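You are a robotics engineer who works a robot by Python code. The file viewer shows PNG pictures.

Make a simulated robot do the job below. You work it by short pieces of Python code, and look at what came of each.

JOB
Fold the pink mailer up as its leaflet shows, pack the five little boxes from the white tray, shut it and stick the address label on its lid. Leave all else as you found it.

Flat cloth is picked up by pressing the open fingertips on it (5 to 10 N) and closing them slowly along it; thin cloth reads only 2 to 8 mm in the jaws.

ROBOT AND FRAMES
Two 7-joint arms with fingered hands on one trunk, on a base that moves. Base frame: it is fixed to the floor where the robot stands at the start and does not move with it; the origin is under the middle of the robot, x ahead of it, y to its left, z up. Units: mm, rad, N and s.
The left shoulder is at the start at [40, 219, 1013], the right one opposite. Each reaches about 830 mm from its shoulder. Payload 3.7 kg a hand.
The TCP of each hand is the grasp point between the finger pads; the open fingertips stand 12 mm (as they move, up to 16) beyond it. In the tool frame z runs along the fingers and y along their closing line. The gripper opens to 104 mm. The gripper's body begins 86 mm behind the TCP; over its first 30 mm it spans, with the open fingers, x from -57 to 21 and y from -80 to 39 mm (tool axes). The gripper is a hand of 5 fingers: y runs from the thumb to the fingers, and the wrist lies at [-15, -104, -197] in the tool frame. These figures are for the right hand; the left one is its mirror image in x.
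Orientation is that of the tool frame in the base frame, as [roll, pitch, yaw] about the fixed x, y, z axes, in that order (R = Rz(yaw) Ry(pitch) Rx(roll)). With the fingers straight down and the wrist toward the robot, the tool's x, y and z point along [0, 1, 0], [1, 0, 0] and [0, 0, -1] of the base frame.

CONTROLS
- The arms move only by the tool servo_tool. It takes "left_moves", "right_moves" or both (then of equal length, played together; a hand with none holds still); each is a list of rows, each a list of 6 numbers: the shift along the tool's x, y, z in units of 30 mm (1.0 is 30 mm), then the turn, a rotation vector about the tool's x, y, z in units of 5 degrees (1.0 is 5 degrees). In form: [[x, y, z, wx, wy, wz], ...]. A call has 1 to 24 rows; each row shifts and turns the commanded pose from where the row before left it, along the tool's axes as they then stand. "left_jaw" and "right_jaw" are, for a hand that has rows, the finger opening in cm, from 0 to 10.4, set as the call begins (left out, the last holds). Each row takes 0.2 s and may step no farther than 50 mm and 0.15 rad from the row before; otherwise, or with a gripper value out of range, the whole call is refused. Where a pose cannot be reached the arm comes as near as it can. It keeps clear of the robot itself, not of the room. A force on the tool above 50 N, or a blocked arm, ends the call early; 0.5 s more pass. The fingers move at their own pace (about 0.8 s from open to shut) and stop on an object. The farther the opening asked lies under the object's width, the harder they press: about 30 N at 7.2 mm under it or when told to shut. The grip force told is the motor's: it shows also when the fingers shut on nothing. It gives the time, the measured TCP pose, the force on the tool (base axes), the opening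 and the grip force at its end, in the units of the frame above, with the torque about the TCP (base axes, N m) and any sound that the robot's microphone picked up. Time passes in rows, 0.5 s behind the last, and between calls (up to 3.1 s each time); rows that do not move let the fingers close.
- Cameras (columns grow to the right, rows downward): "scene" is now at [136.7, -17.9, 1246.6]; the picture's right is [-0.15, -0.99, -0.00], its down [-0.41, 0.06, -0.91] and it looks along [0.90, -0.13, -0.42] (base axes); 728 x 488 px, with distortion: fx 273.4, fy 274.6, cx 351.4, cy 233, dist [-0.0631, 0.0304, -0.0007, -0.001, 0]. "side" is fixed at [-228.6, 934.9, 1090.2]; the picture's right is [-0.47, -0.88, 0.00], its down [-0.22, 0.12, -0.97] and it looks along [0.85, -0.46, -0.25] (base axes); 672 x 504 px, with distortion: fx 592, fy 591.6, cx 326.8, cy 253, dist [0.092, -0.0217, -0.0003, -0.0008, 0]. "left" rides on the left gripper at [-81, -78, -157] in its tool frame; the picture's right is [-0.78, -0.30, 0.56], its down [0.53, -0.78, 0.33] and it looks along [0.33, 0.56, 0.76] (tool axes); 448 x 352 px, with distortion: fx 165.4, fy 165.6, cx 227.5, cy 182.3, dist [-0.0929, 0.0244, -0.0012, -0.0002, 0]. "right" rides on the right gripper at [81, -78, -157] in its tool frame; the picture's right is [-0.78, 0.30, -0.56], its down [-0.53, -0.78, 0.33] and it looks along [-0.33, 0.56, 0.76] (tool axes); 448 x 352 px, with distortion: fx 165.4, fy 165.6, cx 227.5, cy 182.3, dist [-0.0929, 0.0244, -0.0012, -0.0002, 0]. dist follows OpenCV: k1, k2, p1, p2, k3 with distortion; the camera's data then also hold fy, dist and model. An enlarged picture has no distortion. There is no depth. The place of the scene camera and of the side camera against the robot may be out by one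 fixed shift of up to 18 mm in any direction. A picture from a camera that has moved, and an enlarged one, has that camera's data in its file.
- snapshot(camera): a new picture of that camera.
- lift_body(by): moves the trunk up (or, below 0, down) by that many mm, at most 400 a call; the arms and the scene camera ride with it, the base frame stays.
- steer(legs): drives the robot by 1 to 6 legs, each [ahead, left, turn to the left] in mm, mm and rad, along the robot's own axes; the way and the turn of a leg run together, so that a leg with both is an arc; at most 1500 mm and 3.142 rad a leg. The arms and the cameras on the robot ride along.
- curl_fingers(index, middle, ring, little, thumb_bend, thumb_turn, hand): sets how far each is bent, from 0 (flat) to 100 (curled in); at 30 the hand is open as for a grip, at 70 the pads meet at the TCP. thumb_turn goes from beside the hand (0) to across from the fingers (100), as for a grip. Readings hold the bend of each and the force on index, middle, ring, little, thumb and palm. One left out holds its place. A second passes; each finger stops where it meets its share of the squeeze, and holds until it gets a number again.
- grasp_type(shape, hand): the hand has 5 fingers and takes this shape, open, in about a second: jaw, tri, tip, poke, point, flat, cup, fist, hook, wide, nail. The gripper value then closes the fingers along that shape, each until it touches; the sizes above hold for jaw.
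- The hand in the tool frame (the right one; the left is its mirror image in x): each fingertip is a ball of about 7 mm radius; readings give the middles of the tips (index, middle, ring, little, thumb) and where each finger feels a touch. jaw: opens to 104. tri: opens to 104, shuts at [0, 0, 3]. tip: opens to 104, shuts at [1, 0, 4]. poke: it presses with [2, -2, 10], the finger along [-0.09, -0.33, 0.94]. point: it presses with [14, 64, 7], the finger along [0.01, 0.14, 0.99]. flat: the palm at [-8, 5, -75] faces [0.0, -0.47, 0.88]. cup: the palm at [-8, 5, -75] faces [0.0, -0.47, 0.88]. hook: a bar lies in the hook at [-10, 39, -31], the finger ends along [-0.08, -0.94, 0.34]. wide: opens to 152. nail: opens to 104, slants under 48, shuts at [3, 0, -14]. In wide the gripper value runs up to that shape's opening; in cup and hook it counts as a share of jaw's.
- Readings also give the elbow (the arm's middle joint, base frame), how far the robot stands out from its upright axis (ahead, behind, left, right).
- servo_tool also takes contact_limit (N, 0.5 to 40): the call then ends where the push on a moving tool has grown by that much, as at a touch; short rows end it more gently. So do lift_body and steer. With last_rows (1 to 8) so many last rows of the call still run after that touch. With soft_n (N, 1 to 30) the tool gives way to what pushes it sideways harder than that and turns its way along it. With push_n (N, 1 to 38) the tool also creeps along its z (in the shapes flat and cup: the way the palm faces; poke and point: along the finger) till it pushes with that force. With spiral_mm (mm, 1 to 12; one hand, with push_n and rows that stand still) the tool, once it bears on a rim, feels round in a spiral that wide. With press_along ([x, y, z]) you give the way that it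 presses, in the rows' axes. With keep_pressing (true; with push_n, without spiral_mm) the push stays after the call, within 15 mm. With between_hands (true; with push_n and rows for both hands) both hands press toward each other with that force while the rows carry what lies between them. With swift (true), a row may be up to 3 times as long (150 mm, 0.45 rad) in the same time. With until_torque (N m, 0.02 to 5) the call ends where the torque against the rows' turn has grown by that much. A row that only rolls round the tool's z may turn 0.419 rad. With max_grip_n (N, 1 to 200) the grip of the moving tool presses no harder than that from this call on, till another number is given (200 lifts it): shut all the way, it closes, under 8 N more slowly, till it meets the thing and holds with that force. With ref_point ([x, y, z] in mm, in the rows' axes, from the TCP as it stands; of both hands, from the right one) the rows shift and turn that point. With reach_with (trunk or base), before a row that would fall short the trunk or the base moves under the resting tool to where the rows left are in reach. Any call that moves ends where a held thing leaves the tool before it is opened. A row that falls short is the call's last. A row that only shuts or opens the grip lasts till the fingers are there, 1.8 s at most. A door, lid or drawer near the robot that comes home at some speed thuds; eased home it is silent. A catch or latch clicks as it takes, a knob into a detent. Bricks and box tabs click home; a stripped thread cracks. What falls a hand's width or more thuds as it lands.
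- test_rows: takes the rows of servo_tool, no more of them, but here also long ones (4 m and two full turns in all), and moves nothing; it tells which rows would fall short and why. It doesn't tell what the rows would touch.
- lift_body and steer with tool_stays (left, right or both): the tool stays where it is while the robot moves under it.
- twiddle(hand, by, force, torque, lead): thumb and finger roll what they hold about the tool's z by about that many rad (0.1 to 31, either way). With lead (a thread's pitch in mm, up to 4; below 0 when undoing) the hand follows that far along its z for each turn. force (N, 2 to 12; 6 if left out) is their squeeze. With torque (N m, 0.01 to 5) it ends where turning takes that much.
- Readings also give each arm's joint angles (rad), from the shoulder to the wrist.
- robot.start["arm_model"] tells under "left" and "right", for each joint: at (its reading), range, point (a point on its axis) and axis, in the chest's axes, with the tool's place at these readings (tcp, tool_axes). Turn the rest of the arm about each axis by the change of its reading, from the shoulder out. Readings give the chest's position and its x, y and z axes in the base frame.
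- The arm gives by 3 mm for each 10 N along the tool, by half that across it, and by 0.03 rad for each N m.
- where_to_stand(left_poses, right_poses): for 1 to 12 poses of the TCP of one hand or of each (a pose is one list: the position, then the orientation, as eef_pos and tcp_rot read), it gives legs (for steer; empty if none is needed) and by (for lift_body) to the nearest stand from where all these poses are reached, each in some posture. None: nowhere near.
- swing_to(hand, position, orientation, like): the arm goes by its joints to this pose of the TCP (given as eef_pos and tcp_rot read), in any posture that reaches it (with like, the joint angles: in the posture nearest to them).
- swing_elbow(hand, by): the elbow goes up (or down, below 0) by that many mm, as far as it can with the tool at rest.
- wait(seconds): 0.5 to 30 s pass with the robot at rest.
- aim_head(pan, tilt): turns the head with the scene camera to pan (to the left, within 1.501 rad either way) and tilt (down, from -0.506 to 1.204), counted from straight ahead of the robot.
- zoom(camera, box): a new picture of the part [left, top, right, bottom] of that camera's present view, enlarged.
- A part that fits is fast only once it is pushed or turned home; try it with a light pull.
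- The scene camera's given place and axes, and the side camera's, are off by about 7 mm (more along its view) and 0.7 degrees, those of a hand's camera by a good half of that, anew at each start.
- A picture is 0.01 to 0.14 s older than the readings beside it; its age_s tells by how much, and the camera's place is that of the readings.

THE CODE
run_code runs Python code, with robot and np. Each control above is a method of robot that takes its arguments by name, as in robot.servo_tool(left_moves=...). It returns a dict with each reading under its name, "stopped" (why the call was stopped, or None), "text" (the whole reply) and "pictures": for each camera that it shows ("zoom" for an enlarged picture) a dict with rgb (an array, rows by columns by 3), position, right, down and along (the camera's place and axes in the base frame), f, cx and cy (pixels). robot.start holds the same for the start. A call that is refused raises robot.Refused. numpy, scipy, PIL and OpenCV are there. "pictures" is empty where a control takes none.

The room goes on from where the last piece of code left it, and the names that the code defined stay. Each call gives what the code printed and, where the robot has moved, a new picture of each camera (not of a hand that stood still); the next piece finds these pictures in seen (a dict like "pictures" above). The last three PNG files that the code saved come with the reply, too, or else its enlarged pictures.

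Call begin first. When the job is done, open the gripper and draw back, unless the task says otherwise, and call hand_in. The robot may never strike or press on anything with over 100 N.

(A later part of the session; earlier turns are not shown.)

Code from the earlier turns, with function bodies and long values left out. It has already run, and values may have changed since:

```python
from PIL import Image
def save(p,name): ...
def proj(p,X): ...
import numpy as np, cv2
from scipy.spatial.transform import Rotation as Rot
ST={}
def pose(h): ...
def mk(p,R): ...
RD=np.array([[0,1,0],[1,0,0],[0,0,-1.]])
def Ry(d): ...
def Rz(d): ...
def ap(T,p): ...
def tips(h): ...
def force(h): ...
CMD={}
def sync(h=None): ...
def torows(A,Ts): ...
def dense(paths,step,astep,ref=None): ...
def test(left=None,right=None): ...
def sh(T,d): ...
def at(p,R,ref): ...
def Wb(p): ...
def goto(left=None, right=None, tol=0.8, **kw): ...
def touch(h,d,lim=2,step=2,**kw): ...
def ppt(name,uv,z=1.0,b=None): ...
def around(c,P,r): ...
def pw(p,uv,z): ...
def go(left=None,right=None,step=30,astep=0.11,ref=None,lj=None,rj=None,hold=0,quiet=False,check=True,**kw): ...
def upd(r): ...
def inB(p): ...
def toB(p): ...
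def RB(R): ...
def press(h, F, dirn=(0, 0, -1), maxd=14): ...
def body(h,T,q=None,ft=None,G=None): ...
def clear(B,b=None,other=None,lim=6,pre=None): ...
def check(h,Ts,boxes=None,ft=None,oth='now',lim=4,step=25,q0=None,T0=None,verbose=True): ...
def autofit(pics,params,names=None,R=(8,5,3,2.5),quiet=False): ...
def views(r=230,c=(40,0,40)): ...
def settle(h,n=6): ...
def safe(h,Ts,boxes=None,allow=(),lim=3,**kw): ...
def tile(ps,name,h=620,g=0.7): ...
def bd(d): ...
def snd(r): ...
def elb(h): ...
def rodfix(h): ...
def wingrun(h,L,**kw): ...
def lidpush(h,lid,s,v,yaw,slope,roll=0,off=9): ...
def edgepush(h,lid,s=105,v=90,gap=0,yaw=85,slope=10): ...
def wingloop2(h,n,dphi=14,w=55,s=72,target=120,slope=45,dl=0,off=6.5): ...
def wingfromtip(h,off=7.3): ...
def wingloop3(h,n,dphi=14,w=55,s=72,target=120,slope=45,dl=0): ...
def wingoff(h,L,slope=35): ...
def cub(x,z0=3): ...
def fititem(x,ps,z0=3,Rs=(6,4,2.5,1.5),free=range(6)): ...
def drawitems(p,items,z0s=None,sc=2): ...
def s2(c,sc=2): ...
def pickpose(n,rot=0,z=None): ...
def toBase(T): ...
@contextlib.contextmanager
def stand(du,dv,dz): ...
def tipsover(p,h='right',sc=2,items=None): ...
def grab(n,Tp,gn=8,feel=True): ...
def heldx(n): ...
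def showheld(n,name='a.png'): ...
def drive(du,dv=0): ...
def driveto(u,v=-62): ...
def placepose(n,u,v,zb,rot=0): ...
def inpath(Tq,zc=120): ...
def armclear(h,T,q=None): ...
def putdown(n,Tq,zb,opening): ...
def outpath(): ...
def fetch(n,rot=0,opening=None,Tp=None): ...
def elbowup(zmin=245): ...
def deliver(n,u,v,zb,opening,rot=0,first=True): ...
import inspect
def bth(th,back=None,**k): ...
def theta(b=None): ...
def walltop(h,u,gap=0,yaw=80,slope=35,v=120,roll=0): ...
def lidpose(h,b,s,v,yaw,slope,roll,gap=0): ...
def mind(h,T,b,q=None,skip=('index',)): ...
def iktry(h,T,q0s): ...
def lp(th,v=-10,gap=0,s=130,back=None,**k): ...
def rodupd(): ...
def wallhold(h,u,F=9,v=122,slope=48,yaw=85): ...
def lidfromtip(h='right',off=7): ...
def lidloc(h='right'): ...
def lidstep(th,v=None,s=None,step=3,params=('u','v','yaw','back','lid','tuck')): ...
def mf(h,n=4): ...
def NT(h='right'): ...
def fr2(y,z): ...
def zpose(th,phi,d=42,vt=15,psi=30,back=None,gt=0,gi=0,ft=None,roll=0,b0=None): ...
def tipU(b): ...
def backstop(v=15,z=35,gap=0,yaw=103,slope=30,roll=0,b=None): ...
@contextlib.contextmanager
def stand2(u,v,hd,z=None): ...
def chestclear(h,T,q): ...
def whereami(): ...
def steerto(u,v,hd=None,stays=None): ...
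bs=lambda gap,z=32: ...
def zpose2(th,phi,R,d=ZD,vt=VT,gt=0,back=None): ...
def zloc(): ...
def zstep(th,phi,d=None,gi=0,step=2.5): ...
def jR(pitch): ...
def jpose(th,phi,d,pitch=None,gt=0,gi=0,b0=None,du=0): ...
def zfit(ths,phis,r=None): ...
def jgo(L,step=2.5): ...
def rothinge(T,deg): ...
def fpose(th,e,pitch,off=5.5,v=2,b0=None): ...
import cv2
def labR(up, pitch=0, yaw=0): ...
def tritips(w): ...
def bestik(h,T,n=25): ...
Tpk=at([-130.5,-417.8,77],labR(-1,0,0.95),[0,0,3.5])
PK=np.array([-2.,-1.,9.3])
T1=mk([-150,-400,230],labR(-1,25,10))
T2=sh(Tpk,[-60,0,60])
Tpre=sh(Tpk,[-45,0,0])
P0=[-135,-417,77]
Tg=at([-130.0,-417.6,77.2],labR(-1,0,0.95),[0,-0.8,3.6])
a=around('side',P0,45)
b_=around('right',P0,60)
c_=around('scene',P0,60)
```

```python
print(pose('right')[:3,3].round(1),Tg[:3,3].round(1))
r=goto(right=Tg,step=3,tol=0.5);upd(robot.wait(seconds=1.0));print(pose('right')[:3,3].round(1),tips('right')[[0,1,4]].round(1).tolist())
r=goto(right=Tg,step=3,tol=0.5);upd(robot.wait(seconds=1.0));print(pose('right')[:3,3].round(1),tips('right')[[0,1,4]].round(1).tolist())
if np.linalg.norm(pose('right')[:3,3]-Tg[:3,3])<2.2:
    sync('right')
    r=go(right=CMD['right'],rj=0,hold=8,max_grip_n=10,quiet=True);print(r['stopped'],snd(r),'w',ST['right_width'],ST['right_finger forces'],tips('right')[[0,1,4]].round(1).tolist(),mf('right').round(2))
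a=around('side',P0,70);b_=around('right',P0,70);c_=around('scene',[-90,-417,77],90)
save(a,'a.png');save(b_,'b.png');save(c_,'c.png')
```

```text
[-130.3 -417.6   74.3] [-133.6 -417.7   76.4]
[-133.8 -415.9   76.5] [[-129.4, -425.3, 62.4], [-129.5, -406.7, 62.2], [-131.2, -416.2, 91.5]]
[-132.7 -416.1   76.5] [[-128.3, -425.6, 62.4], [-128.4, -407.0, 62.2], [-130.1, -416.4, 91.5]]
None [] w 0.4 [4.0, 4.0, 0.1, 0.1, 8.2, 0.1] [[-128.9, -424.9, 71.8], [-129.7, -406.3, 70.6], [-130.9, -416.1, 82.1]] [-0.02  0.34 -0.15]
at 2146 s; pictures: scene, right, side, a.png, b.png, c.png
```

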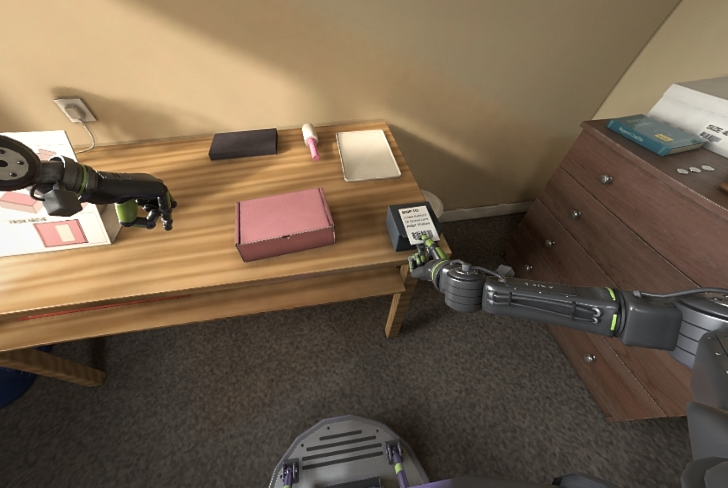

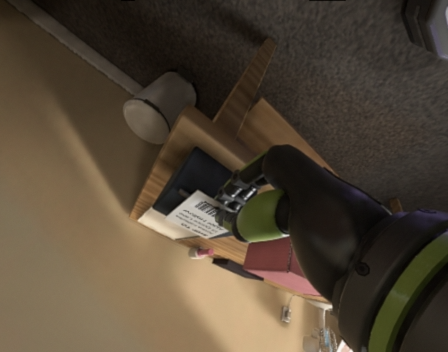

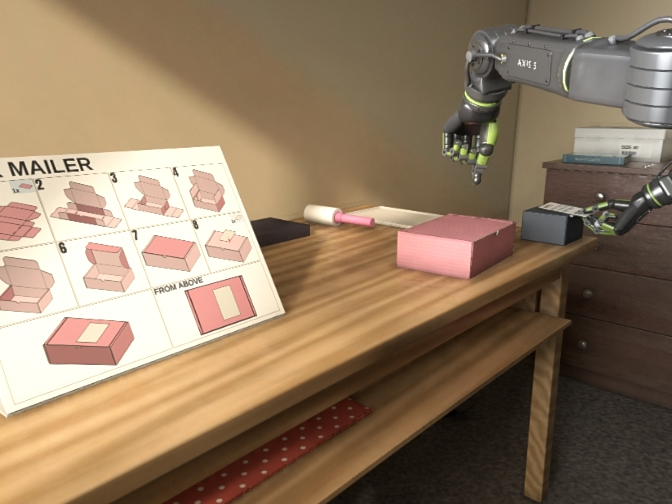

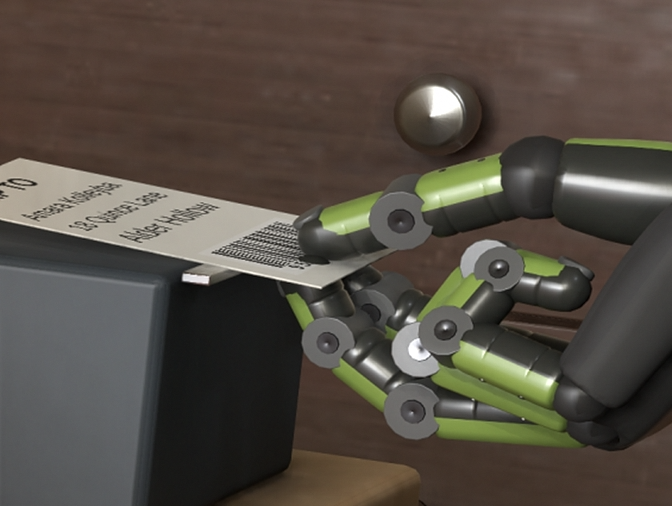

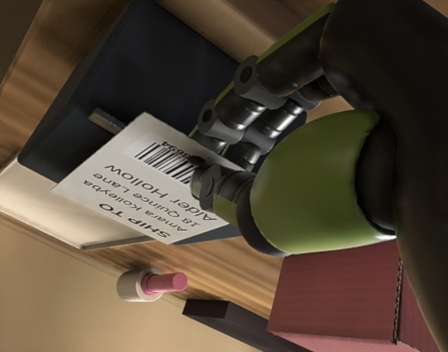

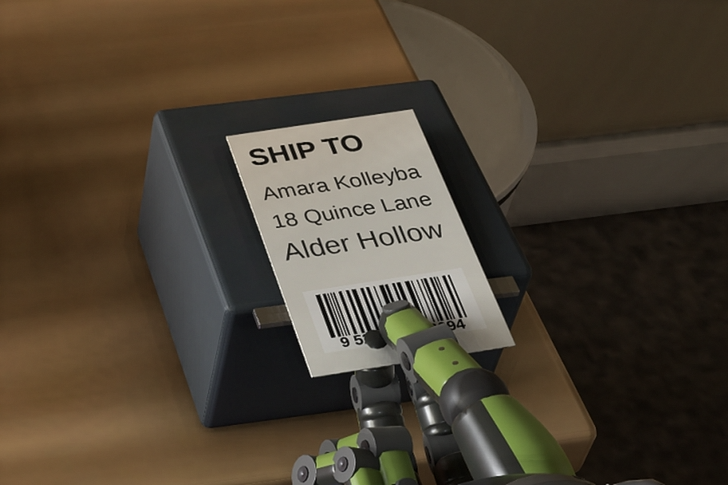

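```python
sync('right');T=CMD['right'].copy()
for d in([-2,0,4],[-6,0,12],[-15,0,35]):
    r=go(right=sh(T,d),step=3,quiet=True,hold=1,contact_limit=5);print(r['stopped'],snd(r),ST['right_width'],ST['right_finger forces'],force('right').round(1))
    if r['stopped']: break
P1=ap(pose('right'),[0,0,50])
PA=around('scene',P1,90);PB=around('side',P1,80);PC=around('right',P1,80)
save(PA,'a.png');save(PB,'b.png');save(PC,'c.png')
```

```text
None [] 0.4 [4.0, 4.1, 0.1, 0.0, 8.1, 0.0] [-0.3  0.   0.5]
None [] 0.4 [4.1, 4.1, 0.0, 0.0, 8.0, 0.1] [-0.  -0.1  0.1]
None [] 0.4 [3.9, 4.1, 0.0, 0.0, 8.1, 0.0] [-0.3 -0.1 -0.2]
at 2150 s; pictures: scene, right, side, a.png, b.png, c.png
```

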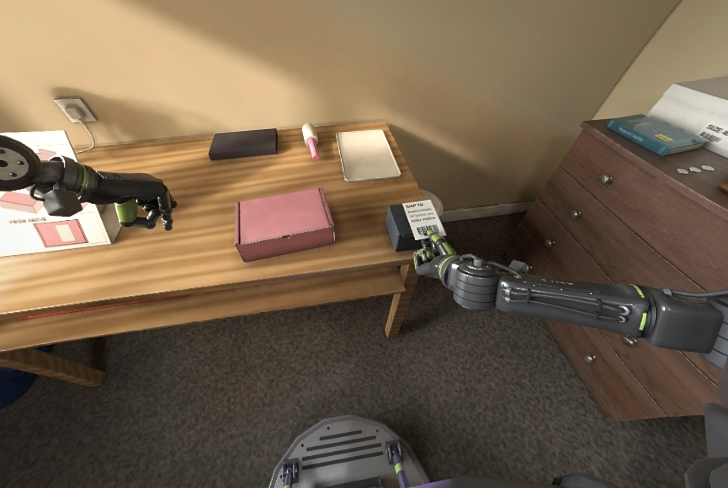

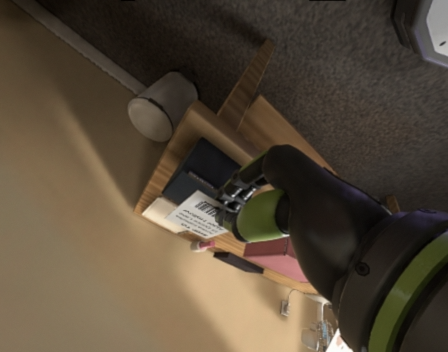

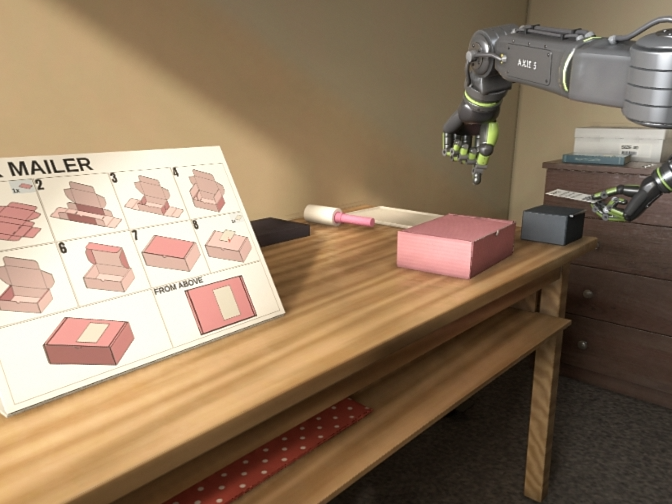

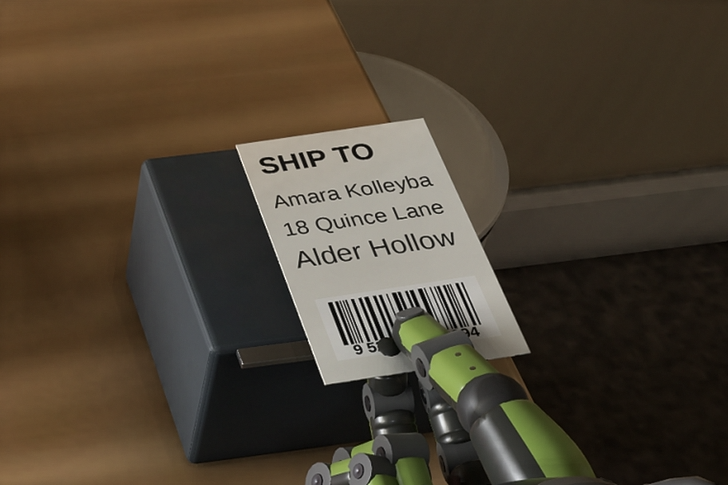

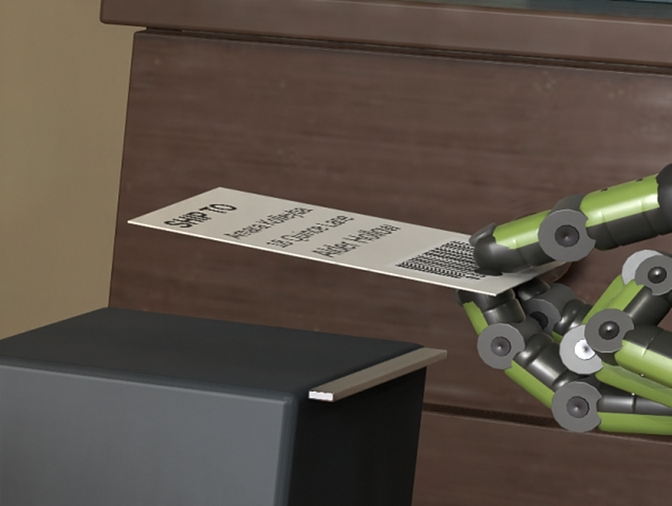

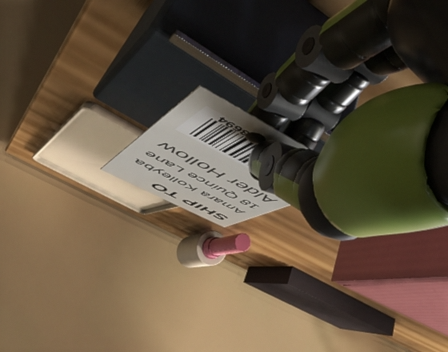

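```python
from scipy.optimize import least_squares
LC={'FL':[56.8,38,0],'FR':[56.8,-38,0],'NR':[-56.8,-38,0],'NL':[-56.8,38,0]}
def fitlabel(obs,M0):
    def M_(x): return M0@mk(x[:3],Rot.from_rotvec(x[3:]).as_matrix())
    def f(x):
        M=M_(x);return np.concatenate([(np.ravel(proj(p,Wb(ap(M,LC[k]))))-uv)*np.linalg.norm(Wb(ap(M,LC[k]))-p['position'])/p['f']*w for p,k,uv,w in obs])
    s=least_squares(f,np.zeros(6));print('res mm',s.fun.round(1));return M_(s.x)
obs=[(PA,'FL',(235.5,144.5),1),(PA,'FR',(423.5,118.5),1),(PA,'NR',(530,353.5),1),(PA,'NL',(324,384.5),1),(PB,'FL',(126,222),1),(PB,'FR',(219,187),1),(PB,'NL',(496,295),1),(PC,'FR',(100,168),.4),(PC,'NR',(200,85),.4),(PC,'FL',(229,226),.4)]
ML=fitlabel(obs,mk([-98,-416,118],np.eye(3)))
HL=np.linalg.inv(pose('right'))@ML
print(ML[:3,3].round(1),Rot.from_matrix(ML[:3,:3]).as_euler('ZYX',degrees=True).round(1))
print('tips in label frame',ap(np.linalg.inv(ML),tips('right')[[0,1,4]]).round(1).tolist())
def lidz(u,v=-19.7):
    return toB(ppt('lid',(154.3+(toB(ppt('lid',(154.3,0),0))[0]-u),v),0))[2]
print([round(lidz(u),1) for u in(57,0,-57)])
def labpose(al,gap=0,u=57,v=-19.7):
    R=RB(Ry(al));M=at(inB([u,v,lidz(u)+0.5+gap]),R,[56.8,0,0]);return M@np.linalg.inv(HL)
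for al in(12,14,16,18):
    T=labpose(al);print(al,{'/'.join(k):round(float(v),1) for k,v in clear(body('right',T),lim=15).items()},bestik('right',T,8)[:1])
```

```text
res mm [ 0.2 -1.2  0.1 -1.2 -0.  -1.1  0.2 -1.   1.3  0.5  0.8  1.5  0.3  1.3  2.2  0.5  1.2  0.9 -0.1  0.2]
[ -99.4 -419.7  114.4] [ 1.3 -5.6 -1.7]
tips in label frame [[-45.1, -4.6, -5.1], [-45.6, 14.1, -5.8], [-45.8, 3.9, 5.5]]
[np.float64(78.2), np.float64(76.1), np.float64(74.1)]
12 {'index/front': 0.7, 'middle/front': -4.1, 'index/lid': 6.1, 'middle/lid': -5.6, 'index/tuck': 6.9, 'middle/tuck': -5.1} [(0.4, array([ 1.33,  0.  , -1.74,  1.18,  0.8 , -1.09, -1.8 ]))]
14 {'index/front': 5.4, 'middle/front': -2.4, 'index/lid': 10.6, 'middle/lid': -1.4, 'index/tuck': 11.5, 'middle/tuck': -0.5} [(0.41, array([ 1.26,  0.  , -1.59,  1.15,  0.75, -1.16, -1.92]))]
16 {'index/front': 10.3, 'middle/front': -0.0, 'middle/lid': 3.2, 'middle/tuck': 4.1} [(0.39, array([ 1.24, -0.01, -1.51,  1.13,  0.75, -1.21, -1.99]))]
18 {'middle/front': 3.8, 'middle/lid': 7.8, 'middle/tuck': 8.7} [(0.38, array([ 1.27, -0.02, -1.52,  1.1 ,  0.82, -1.21, -2.01]))]
at 2150 s; pictures: none, as the robot has not moved
```

```python
sync('right');AL=19
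goto(right=sh(CMD['right'],[15,20,75]),step=10)
steerto(-575,-90,0)
r=robot.aim_head(pan=0.0,tilt=0.85);upd(r)
print(ST['right_finger forces'],tips('left')[0].round(0),pose('right')[:3,3].round(0))
ps=views(c=(0,0,50),r=170);autofit(ps,['u','v','yaw'],R=(4,2.5))
Ts=[labpose(8,75),labpose(AL,30),labpose(AL,12)]
q,res=check('right',Ts+[labpose(AL,0)],lim=12,verbose=True)
safe('right',Ts,lim=8)
r=goto(right=Ts,step=10,astep=0.04);print(ST['right_joint angles'],ST['right_finger forces'])
def drawlab(p,M,col=(0,255,0)):
    im=np.ascontiguousarray(p['rgb'].copy());P_=np.array([np.ravel(proj(p,Wb(ap(M,LC[k])))) for k in('FL','FR','NR','NL')])
    cv2.polylines(im,[np.int32(P_*16)],True,col,1,cv2.LINE_AA,4);return im
MT=mk(inB([0,-19.7,76.6]),RB(Ry(-2.05)))
P1=inB([0,-19.7,95])
PA=around('scene',P1,130);PB=around('side',P1,130);PC=around('right',P1,110)
for p,n in((PA,'a.png'),(PB,'b.png'),(PC,'c.png')):
    im=drawlab(p,pose('right')@HL);im=drawlab(dict(p,rgb=im),MT,(0,120,255));Image.fromarray(im).save(n)
```

```text
steer None [] [-576.4  -89.3   -0.2]
[4.0, 4.1, 0.0, 0.0, 8.1, 0.0] [-52. 191. 208.] [ -55. -337.  185.]
fit {'u': 8.6, 'v': -67.4, 'yaw': 6.6} n 779 med 0.51
0 q [ 1.11  0.28 -1.36  1.81  0.49 -1.53 -1.84] margin 0.32  {}
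1 q [ 1.12  0.24 -1.32  1.67  0.69 -1.54 -1.94] margin 0.47  {}
2 q [ 1.09  0.24 -1.34  1.65  0.66 -1.5  -1.93] margin 0.5  {}
3 q [ 1.08  0.24 -1.35  1.63  0.64 -1.48 -1.93] margin 0.53  {'middle/front': 5.5, 'middle/lid': 10.1, 'middle/tuck': 11.1}
[1.094, 0.246, -1.335, 1.66, 0.656, -1.51, -1.927] [4.1, 3.8, 0.0, 0.0, 7.7, 0.1]
at 2165 s; pictures: scene, right, left, side, a.png, b.png, c.png
```

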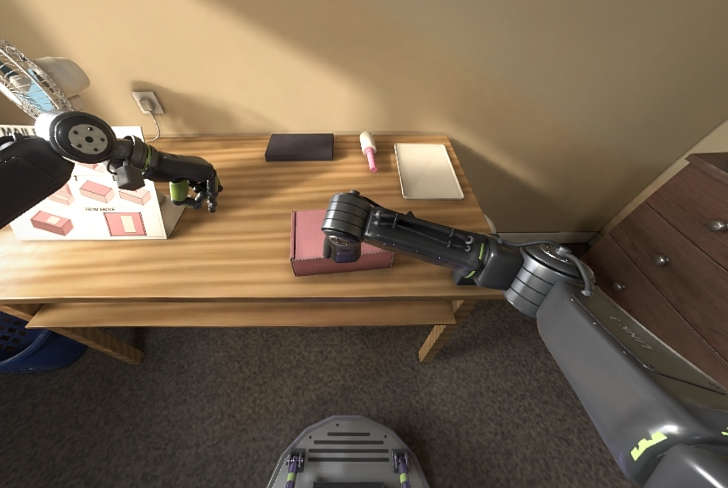

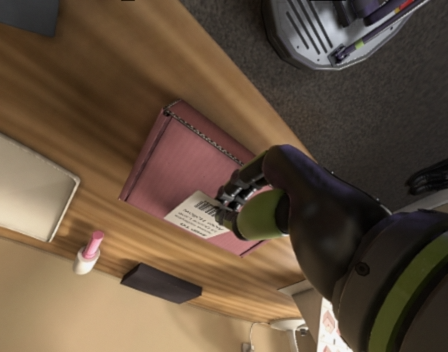

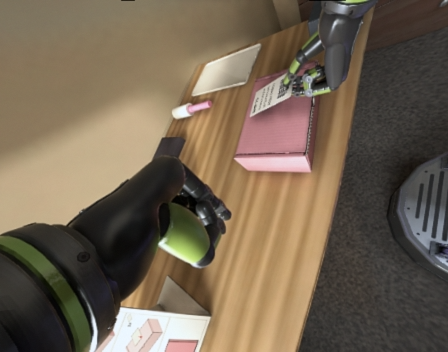

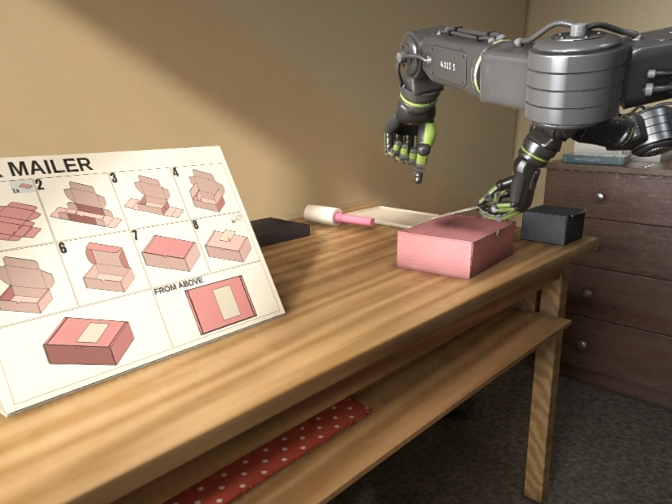

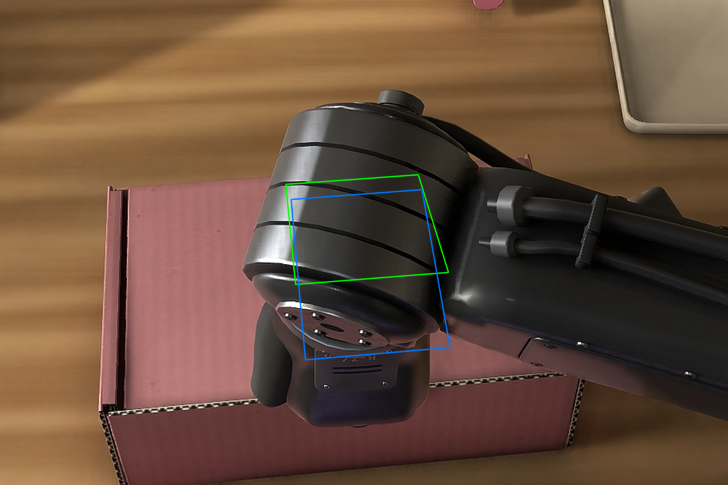

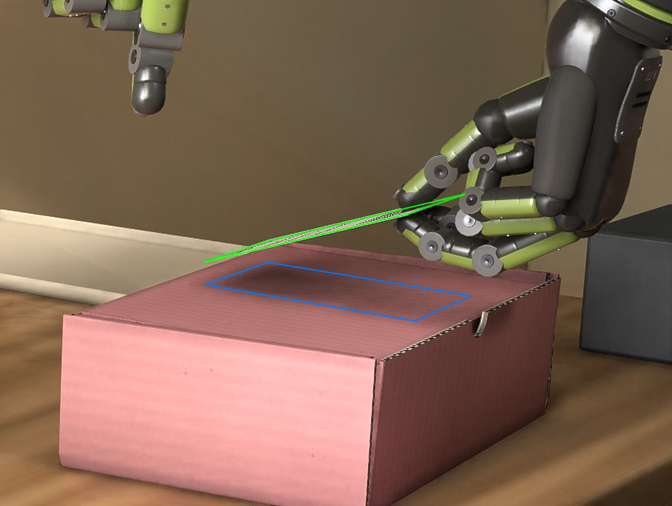

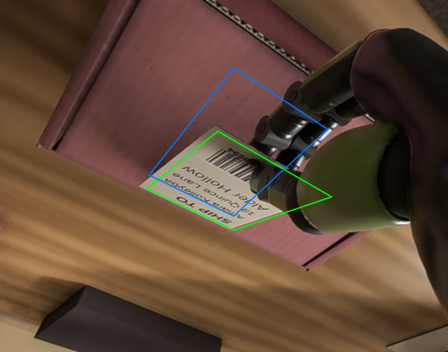

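```python
tipL=np.array(ST['left_fingertips'][0]);print(tipL)
def pokeR(yaw=-65):
    d=np.array([0.09,-0.33,0.94]);d/=np.linalg.norm(d)
    A=fr2(d,np.array([0,1.,0]));Bm=fr2(np.array([0,0,-1.]),Rz(yaw)@np.array([1.,0,0]))
    return RB(Bm@A.T)
def pokepose(u,v,z,yaw=-65): return at(inB([u,v,z]),pokeR(yaw),tipL)
for yaw in(-45,-65,-85):
    Ts=[pokepose(49,60,170,yaw),pokepose(49,-19.7,125,yaw),pokepose(49,-19.7,88,yaw)]
    print(yaw);q,res=check('left',Ts,lim=25,verbose=True)
```

```text
[-2.1  0.9  2.3]
-45
0 q [ 1.11  0.62 -1.11  1.42  1.26 -0.69  0.  ] margin 0.89  {}
1 q [ 1.08  0.41 -1.17  1.27  1.08 -0.62  0.12] margin 0.81  {'cam/o.wrist': 6.6}
2 q [ 1.03  0.39 -1.19  1.2   1.09 -0.54  0.06] margin 0.79  {'index/lid': 2.9, 'cam/o.wrist': -2.9, 'index/back': 24.0, 'thumb/lid': 20.9, 'cam/o.palm': 9.5}
-65
0 q [ 1.13  0.51 -1.01  1.11  1.76 -0.93 -0.74] margin 0.91  {}
1 q [ 1.11  0.31 -1.06  0.96  1.69 -0.81 -0.75] margin 0.71  {}
2 q [ 1.06  0.27 -1.04  0.87  1.72 -0.79 -0.86] margin 0.67  {'index/lid': 2.9, 'index/back': 24.0, 'thumb/lid': 20.6}
-85
0 q [ 1.27  0.29 -0.97  0.56  1.95 -1.33 -1.29] margin 0.53  {}
1 q [ 1.3   0.01 -0.98  0.2   1.95 -1.25 -1.45] margin 0.16 IKERR 3 {}
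2 q [ 1.19  0.08 -1.01  0.36  1.96 -1.18 -1.42] margin 0.28 IKERR 16 {'index/lid': 2.9, 'index/back': 24.0, 'thumb/lid': 20.2}
at 2165 s; pictures: none, as the robot has not moved
```

```python
Ts=[pokepose(49,60,170),pokepose(49,-19.7,125)]
safe('left',Ts,lim=10);goto(left=Ts,step=14,astep=0.05)
goto(right=labpose(AL,3),step=3,tol=0.5);upd(robot.wait(seconds=0.5))
M=pose('right')@HL;print([toB(ap(M,LC[k])).round(1).tolist() for k in LC],ST['right_finger forces'])
P1=inB([20,-19.7,90])
PA=around('left',P1,90);PB=around('side',P1,100);PC=around('right',P1,100)
save(PA,'a.png');save(PC,'c.png')
im=drawlab(PB,MT,(0,120,255));Image.fromarray(im).save('b.png')
```

```text
[[56.6, 19.5, 81.3], [56.7, -56.5, 81.7], [-50.7, -56.4, 118.8], [-50.8, 19.6, 118.4]] [4.0, 3.9, 0.0, 0.1, 7.7, 0.1]
at 2174 s; pictures: scene, right, left, side, a.png, c.png, b.png
```

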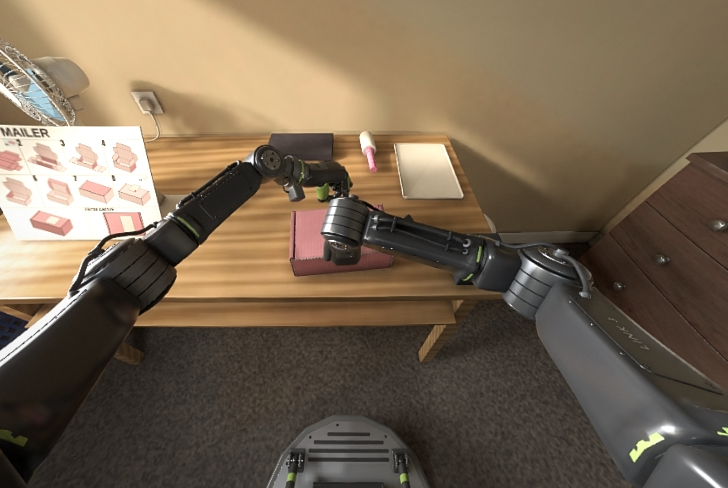

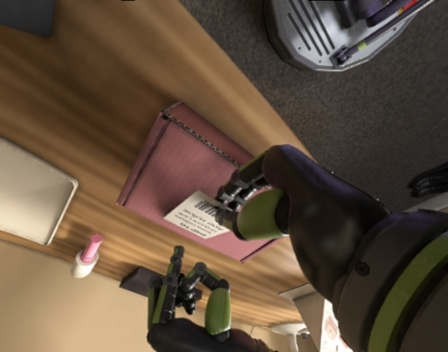

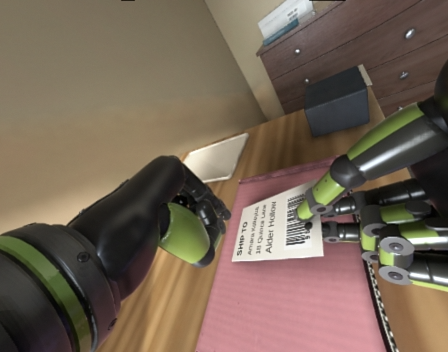

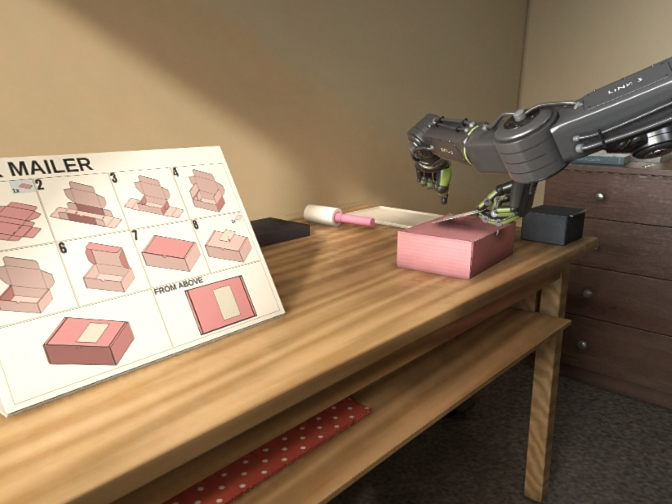

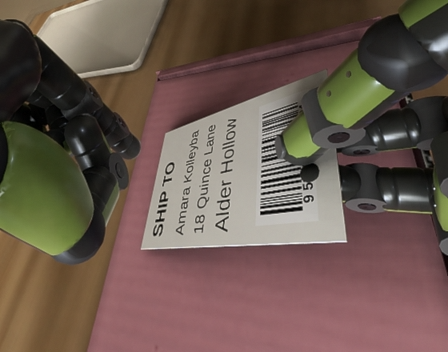

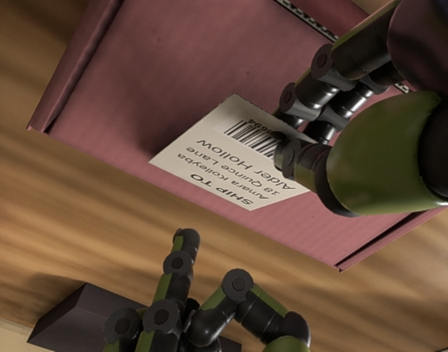

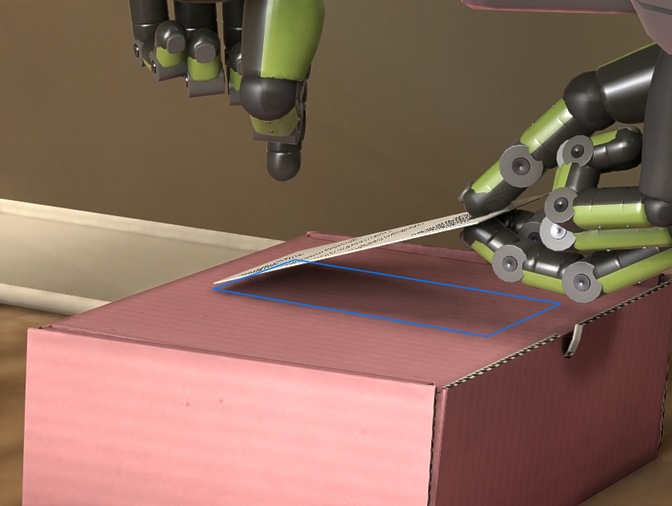

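```python
for nm,p,L in(('left',PA,{'FL':((141,249),81),'FR':((165,133),81),'lidBR':((157.5,81),79),'lidB':((88,351),79),'NL':((346,242),118)}),('right',PC,{'FR':((149,162),81),'FL':((252,210),81),'NR':((235,94),118),'lidBR':((47,133),79),'lidBL':((336,267),79)})):
    print(nm,{k:toB(pw(p,uv,z)).round(1)[:2].tolist() for k,(uv,z) in L.items()})
```

```text
left {'FL': [65.0, 22.8], 'FR': [65.6, -54.0], 'lidBR': [85.6, -108.1], 'lidB': [85.8, 73.5], 'NL': [-42.7, 25.1]}
right {'FR': [56.8, -60.4], 'FL': [56.1, 17.8], 'NR': [-53.3, -57.6], 'lidBR': [75.4, -120.0], 'lidBL': [77.6, 114.1]}
at 2174 s; pictures: none, as the robot has not moved
```

```python
r=goto(right=labpose(AL,-0.5,u=55.8),step=2,tol=0.6);print(snd(r),ST['right_finger forces'],force('right').round(1))
goto(left=pokepose(47.5,-19.7,95),step=6,tol=0.6)
r=touch('left',[0,0,-10],lim=1.2,step=1);sync('left');print(r['stopped'],snd(r),toB(tips('left')[0]).round(1),ST['left_finger forces'],ST['right_finger forces'])
r=go(left=CMD['left'],hold=6,push_n=2.5,keep_pressing=True,quiet=True,check=False);print(r['stopped'],snd(r),toB(tips('left')[0]).round(1),ST['left_finger forces'],ST['right_finger forces'],force('left').round(1),force('right').round(1))
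PA=around('left',P1,90);PB=around('side',P1,100);PC=around('right',P1,100)
save(PA,'a.png');save(PC,'c.png')
im=drawlab(PB,MT,(0,120,255));Image.fromarray(im).save('b.png')
```

```text
[] [4.0, 3.7, 0.0, 0.0, 7.7, 0.0] [ 0.4  0.1 -1.1]
stopped in row 10 (left hand): the force on the tool changed by as much as was asked; the commanded pose now lies on the row's line, as far along as the tool got [] [ 49.9 -20.3  86.4] [1.1, 0.0, 0.0, 0.0, 0.0, 0.1] [3.9, 4.6, 0.0, 0.0, 8.5, 0.0]
None [] [ 49.5 -20.1  86. ] [2.7, 0.1, 0.1, 0.0, 0.1, 0.0] [3.8, 4.8, 0.0, 0.0, 8.4, 0.0] [ 1.4 -0.5  2.4] [-0.7  0.9  0.2]
at 2183 s; pictures: scene, right, left, side, a.png, c.png, b.png
```

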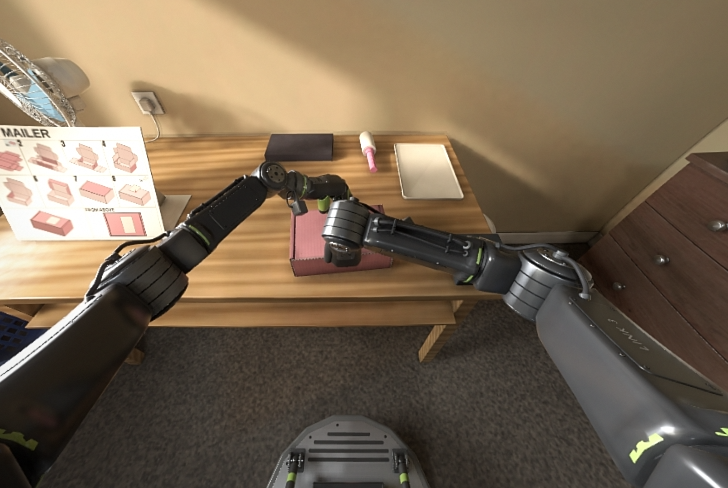

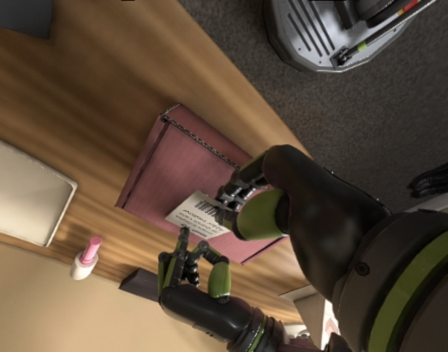

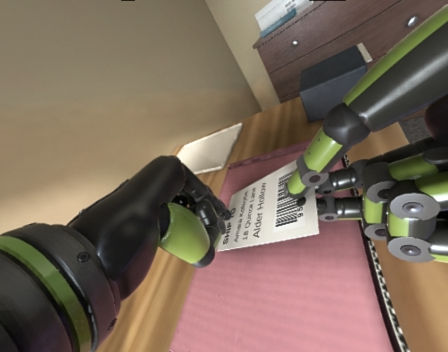

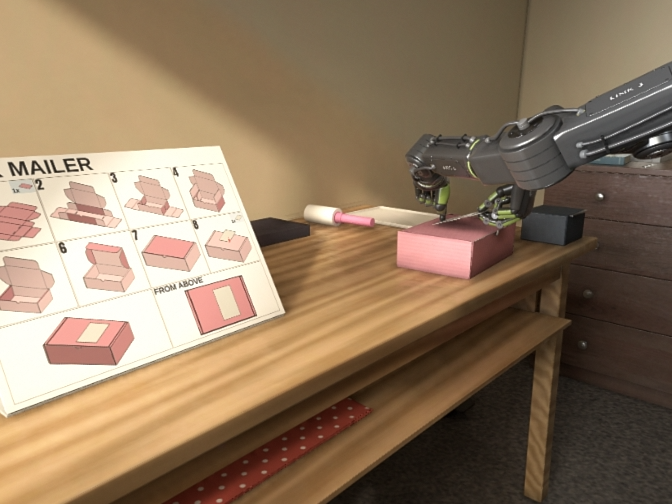

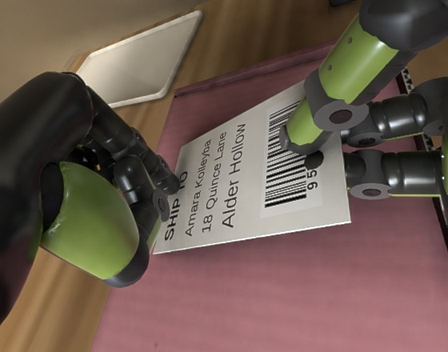

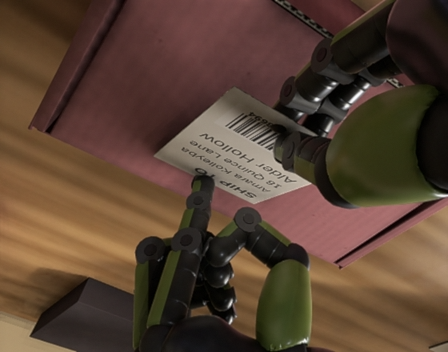

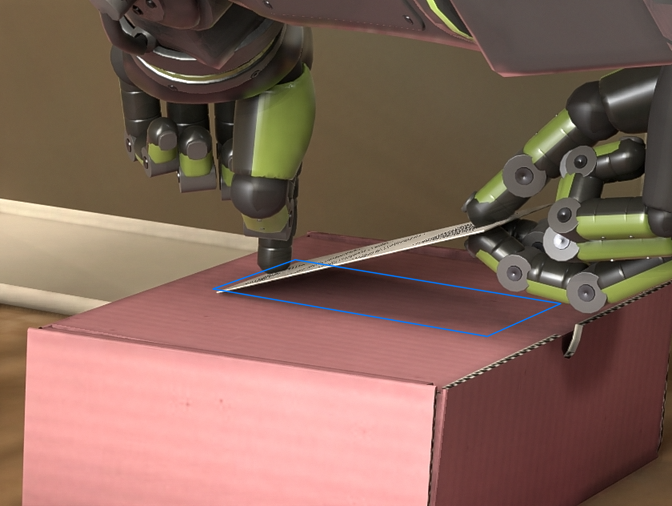

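```python
sync('right');T=CMD['right'].copy()
r=go(right=sh(T,[0,0,3]),rj=8,hold=3,quiet=True,step=2);print(r['stopped'],snd(r),ST['right_width'],ST['right_finger forces'],ST['left_finger forces'][0])
a=around('side',P1,100)
r=go(right=[sh(T,bd([-8,0,3])),sh(T,bd([-18,0,2.5])),sh(T,bd([-32,0,2.5]))],step=2,hold=2,quiet=True);print(r['stopped'],snd(r),ST['right_finger forces'],ST['left_finger forces'][0],toB(tips('left')[0]).round(1))
PA=around('left',P1,90);PB=around('side',P1,100);PC=around('right',P1,100)
tile([PA,PC],'a.png',450,0.85);save(a,'c.png')
im=drawlab(PB,MT,(0,120,255));Image.fromarray(im).save('b.png')
```

```text
None [] 6.7 [0.2, 0.0, 0.1, 0.0, 0.1, 0.0] 2.9
None [] [0.0, 0.0, 0.0, 0.1, 0.1, 0.0] 2.3 [ 50.5 -20.2  83.3]
at 2188 s; pictures: scene, right, side, a.png, c.png, b.png
```

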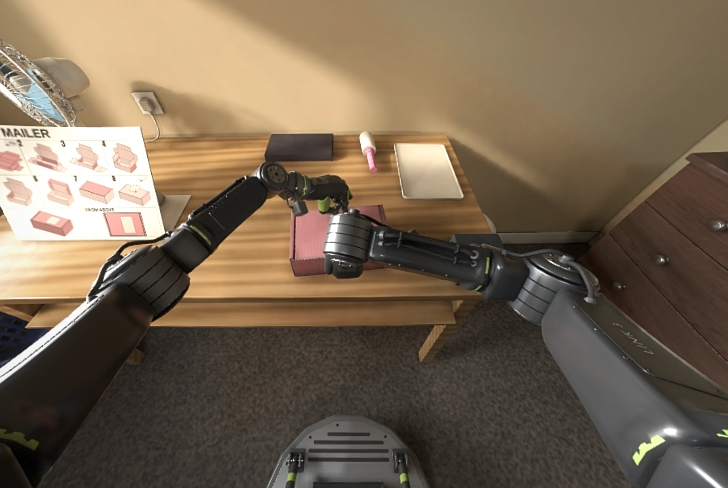

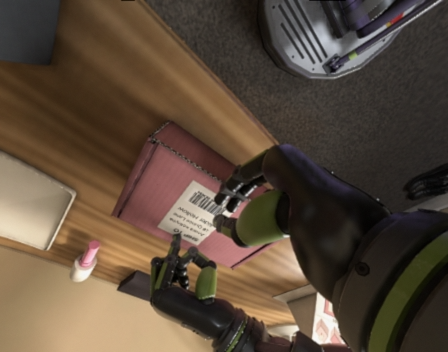

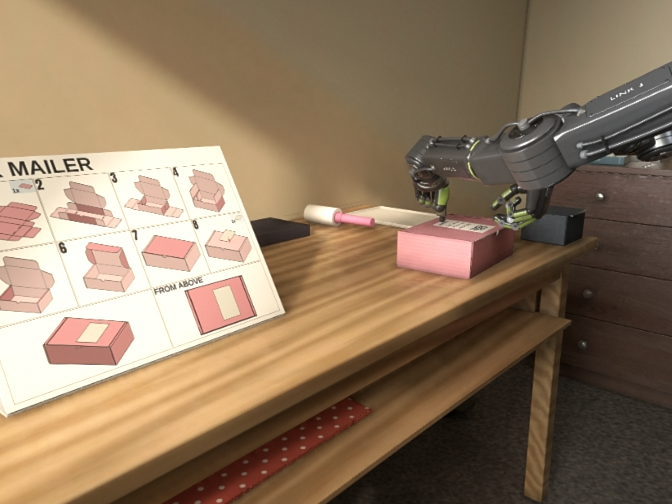

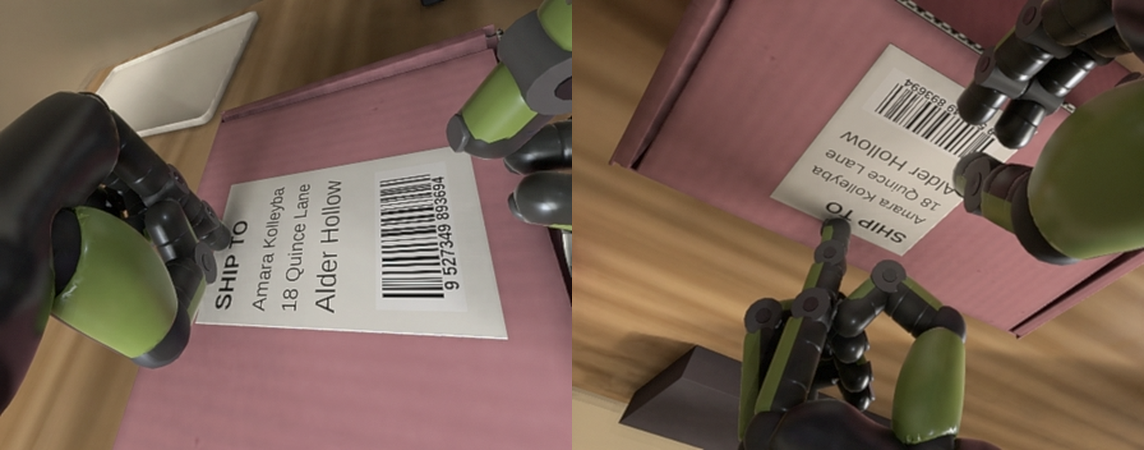

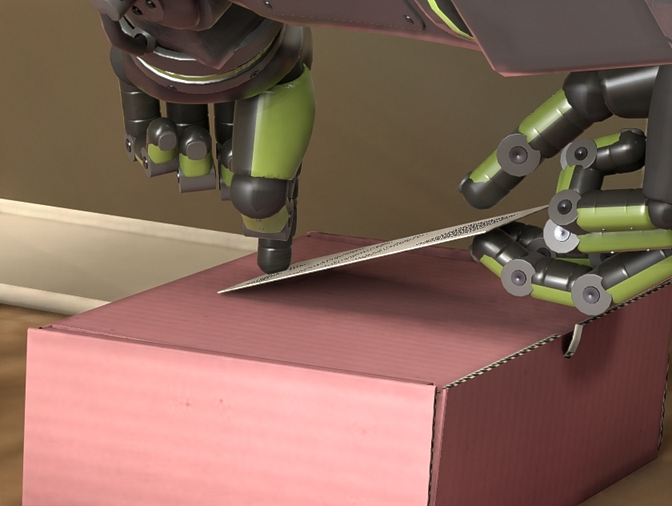

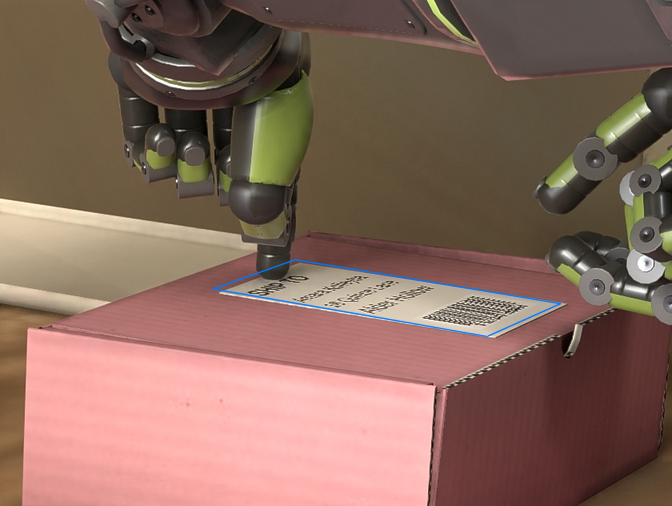

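```python
sync('right');T=CMD['right'].copy()
Ts=[sh(T,bd([-30,0,25])),sh(T,[-70,-120,70]),sh(T,[-90,-230,110])]
safe('right',Ts,lim=4);goto(right=Ts,step=15)
sync('left');press('left',10)
upd(robot.wait(seconds=1.0))
def dab(u,v,F=10,t=1.0):
    sync('left');go(left=sh(CMD['left'],[0,0,10]),step=6,quiet=True)
    goto(left=[pokepose(u,v,lidz(u)+14),pokepose(u,v,lidz(u)+9)],step=15,tol=1.2)
    r=go(left=CMD['left'],hold=int(5*t)+9,push_n=F,quiet=True,check=False)
    print((u,v),toB(tips('left')[0]).round(1),ST['left_finger forces'][0],force('left').round(1),r['stopped'],snd(r))
dab(0,-19.7,12)
sync('left');go(left=sh(CMD['left'],[0,0,25]),step=6,quiet=True)
PA=around('scene',P1,130);PB=around('side',P1,110)
for p,n in((PA,'a.png'),(PB,'b.png')):
    Image.fromarray(drawlab(p,MT,(0,120,255))).save(n)
```

```text
press left 4.7 mm [-2.5  2.2  9.8] [10.4, 0.0, 0.1, 0.1, 0.0, 0.0] 0.0
(0, -19.7) [  0.2 -19.1  82. ] 11.7 [-2.   1.1 10.8] None []
at 2209 s; pictures: scene, right, left, side, a.png, b.png
```

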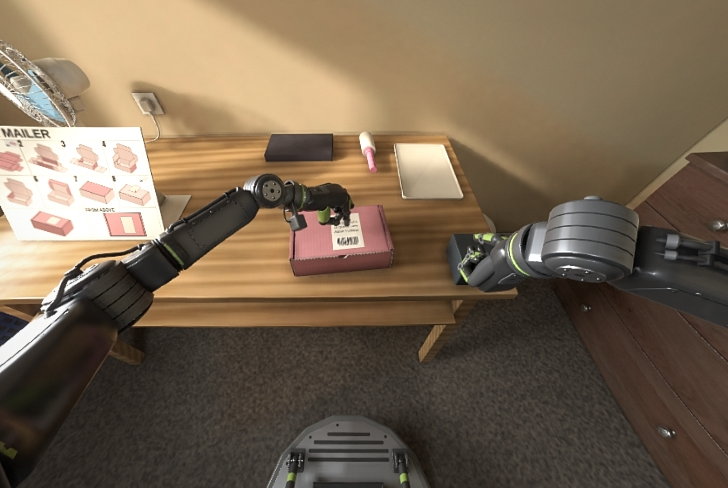

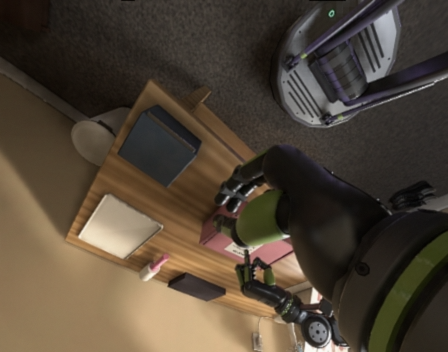

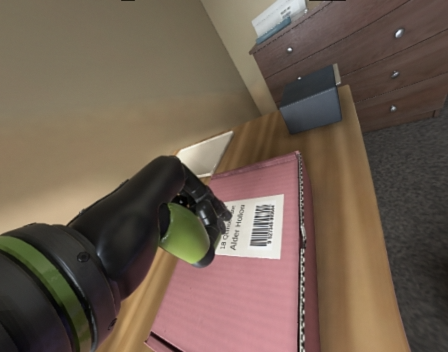

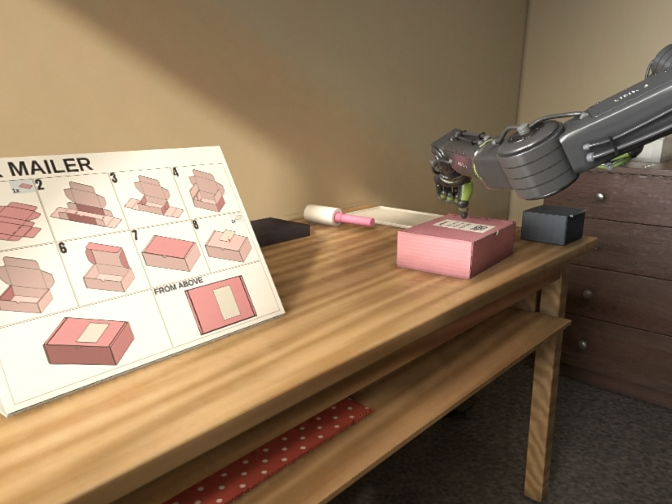

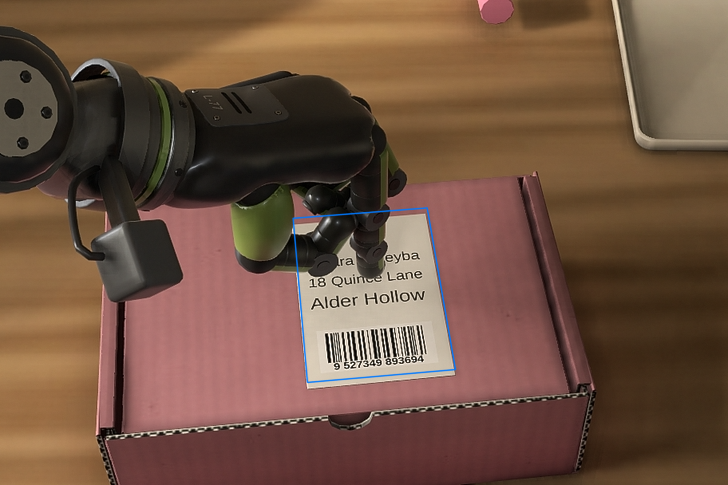

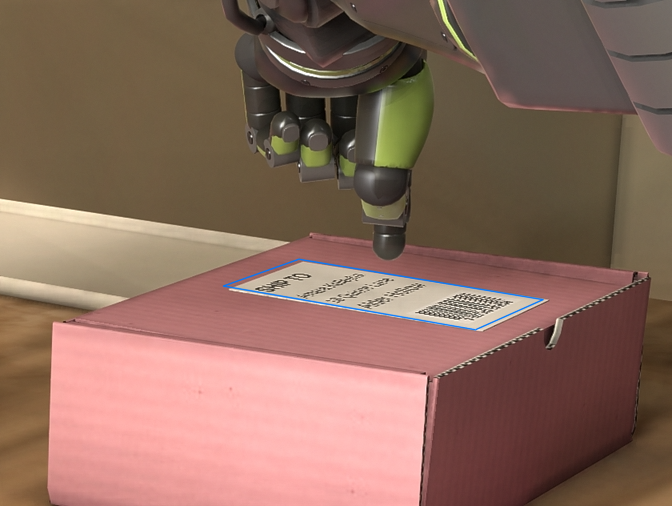

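```python
for i,u in enumerate((42,13,-17,-47)):
    for v in((6,-20,-46) if i%2==0 else(-46,-20,6)):
        dab(u,v,10,0.6)
sync('left');go(left=sh(CMD['left'],[0,0,30]),step=6,quiet=True)
ps=views(c=(0,0,50),r=170);autofit(ps,['u','v','yaw','lid'],R=(4,2.5));MT=mk(inB([0,-19.7,76.6]),RB(Ry(-2.05)))
PA=around('scene',P1,130);PB=around('side',P1,110)
for p,n in((PA,'a.png'),(PB,'b.png')):
    Image.fromarray(drawlab(p,MT,(0,120,255))).save(n)
```

```text
(42, 6) [42.2  6.3 84. ] 10.0 [-3.8  1.6  9.4] None []
(42, -20) [ 41. -21.  82.] 10.5 [-3.   1.8 10.2] None []
(42, -46) [ 41.6 -45.9  82.8] 10.4 [-1.4  1.  11.4] None []
(13, -46) [ 11.9 -45.   82.4] 9.7 [-1.   1.3 10.4] None []
(13, -20) [ 13.3 -18.4  81.1] 11.0 [-3.5  0.6 10.1] None []
(13, 6) [13.   7.7 82.4] 10.9 [-1.6  1.2 10.7] None []
(-17, 6) [-15.3   6.9  81.3] 10.9 [-3.7  1.7 10.1] None []
(-17, -20) [-15.4 -17.5  81.4] 10.3 [-3.3  3.1 10.4] None []
(-17, -46) [-17.5 -44.6  82.5] 8.0 [ 2.1 -2.5  8.4] None []
(-47, -46) [-47.8 -45.8  80. ] 10.2 [-2.7  1.5 11.2] None []
(-47, -20) [-47.8 -22.3  80.6] 10.5 [-1.5  1.2 10.6] None []
(-47, 6) [-47.5   6.4  81.7] 10.1 [-2.5 -0.1  9.8] None []
fit {'u': 9.1, 'v': -67.5, 'yaw': 6.6, 'lid': 92.9} n 645 med 0.52
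at 2282 s; pictures: scene, left, side, a.png, b.png
```

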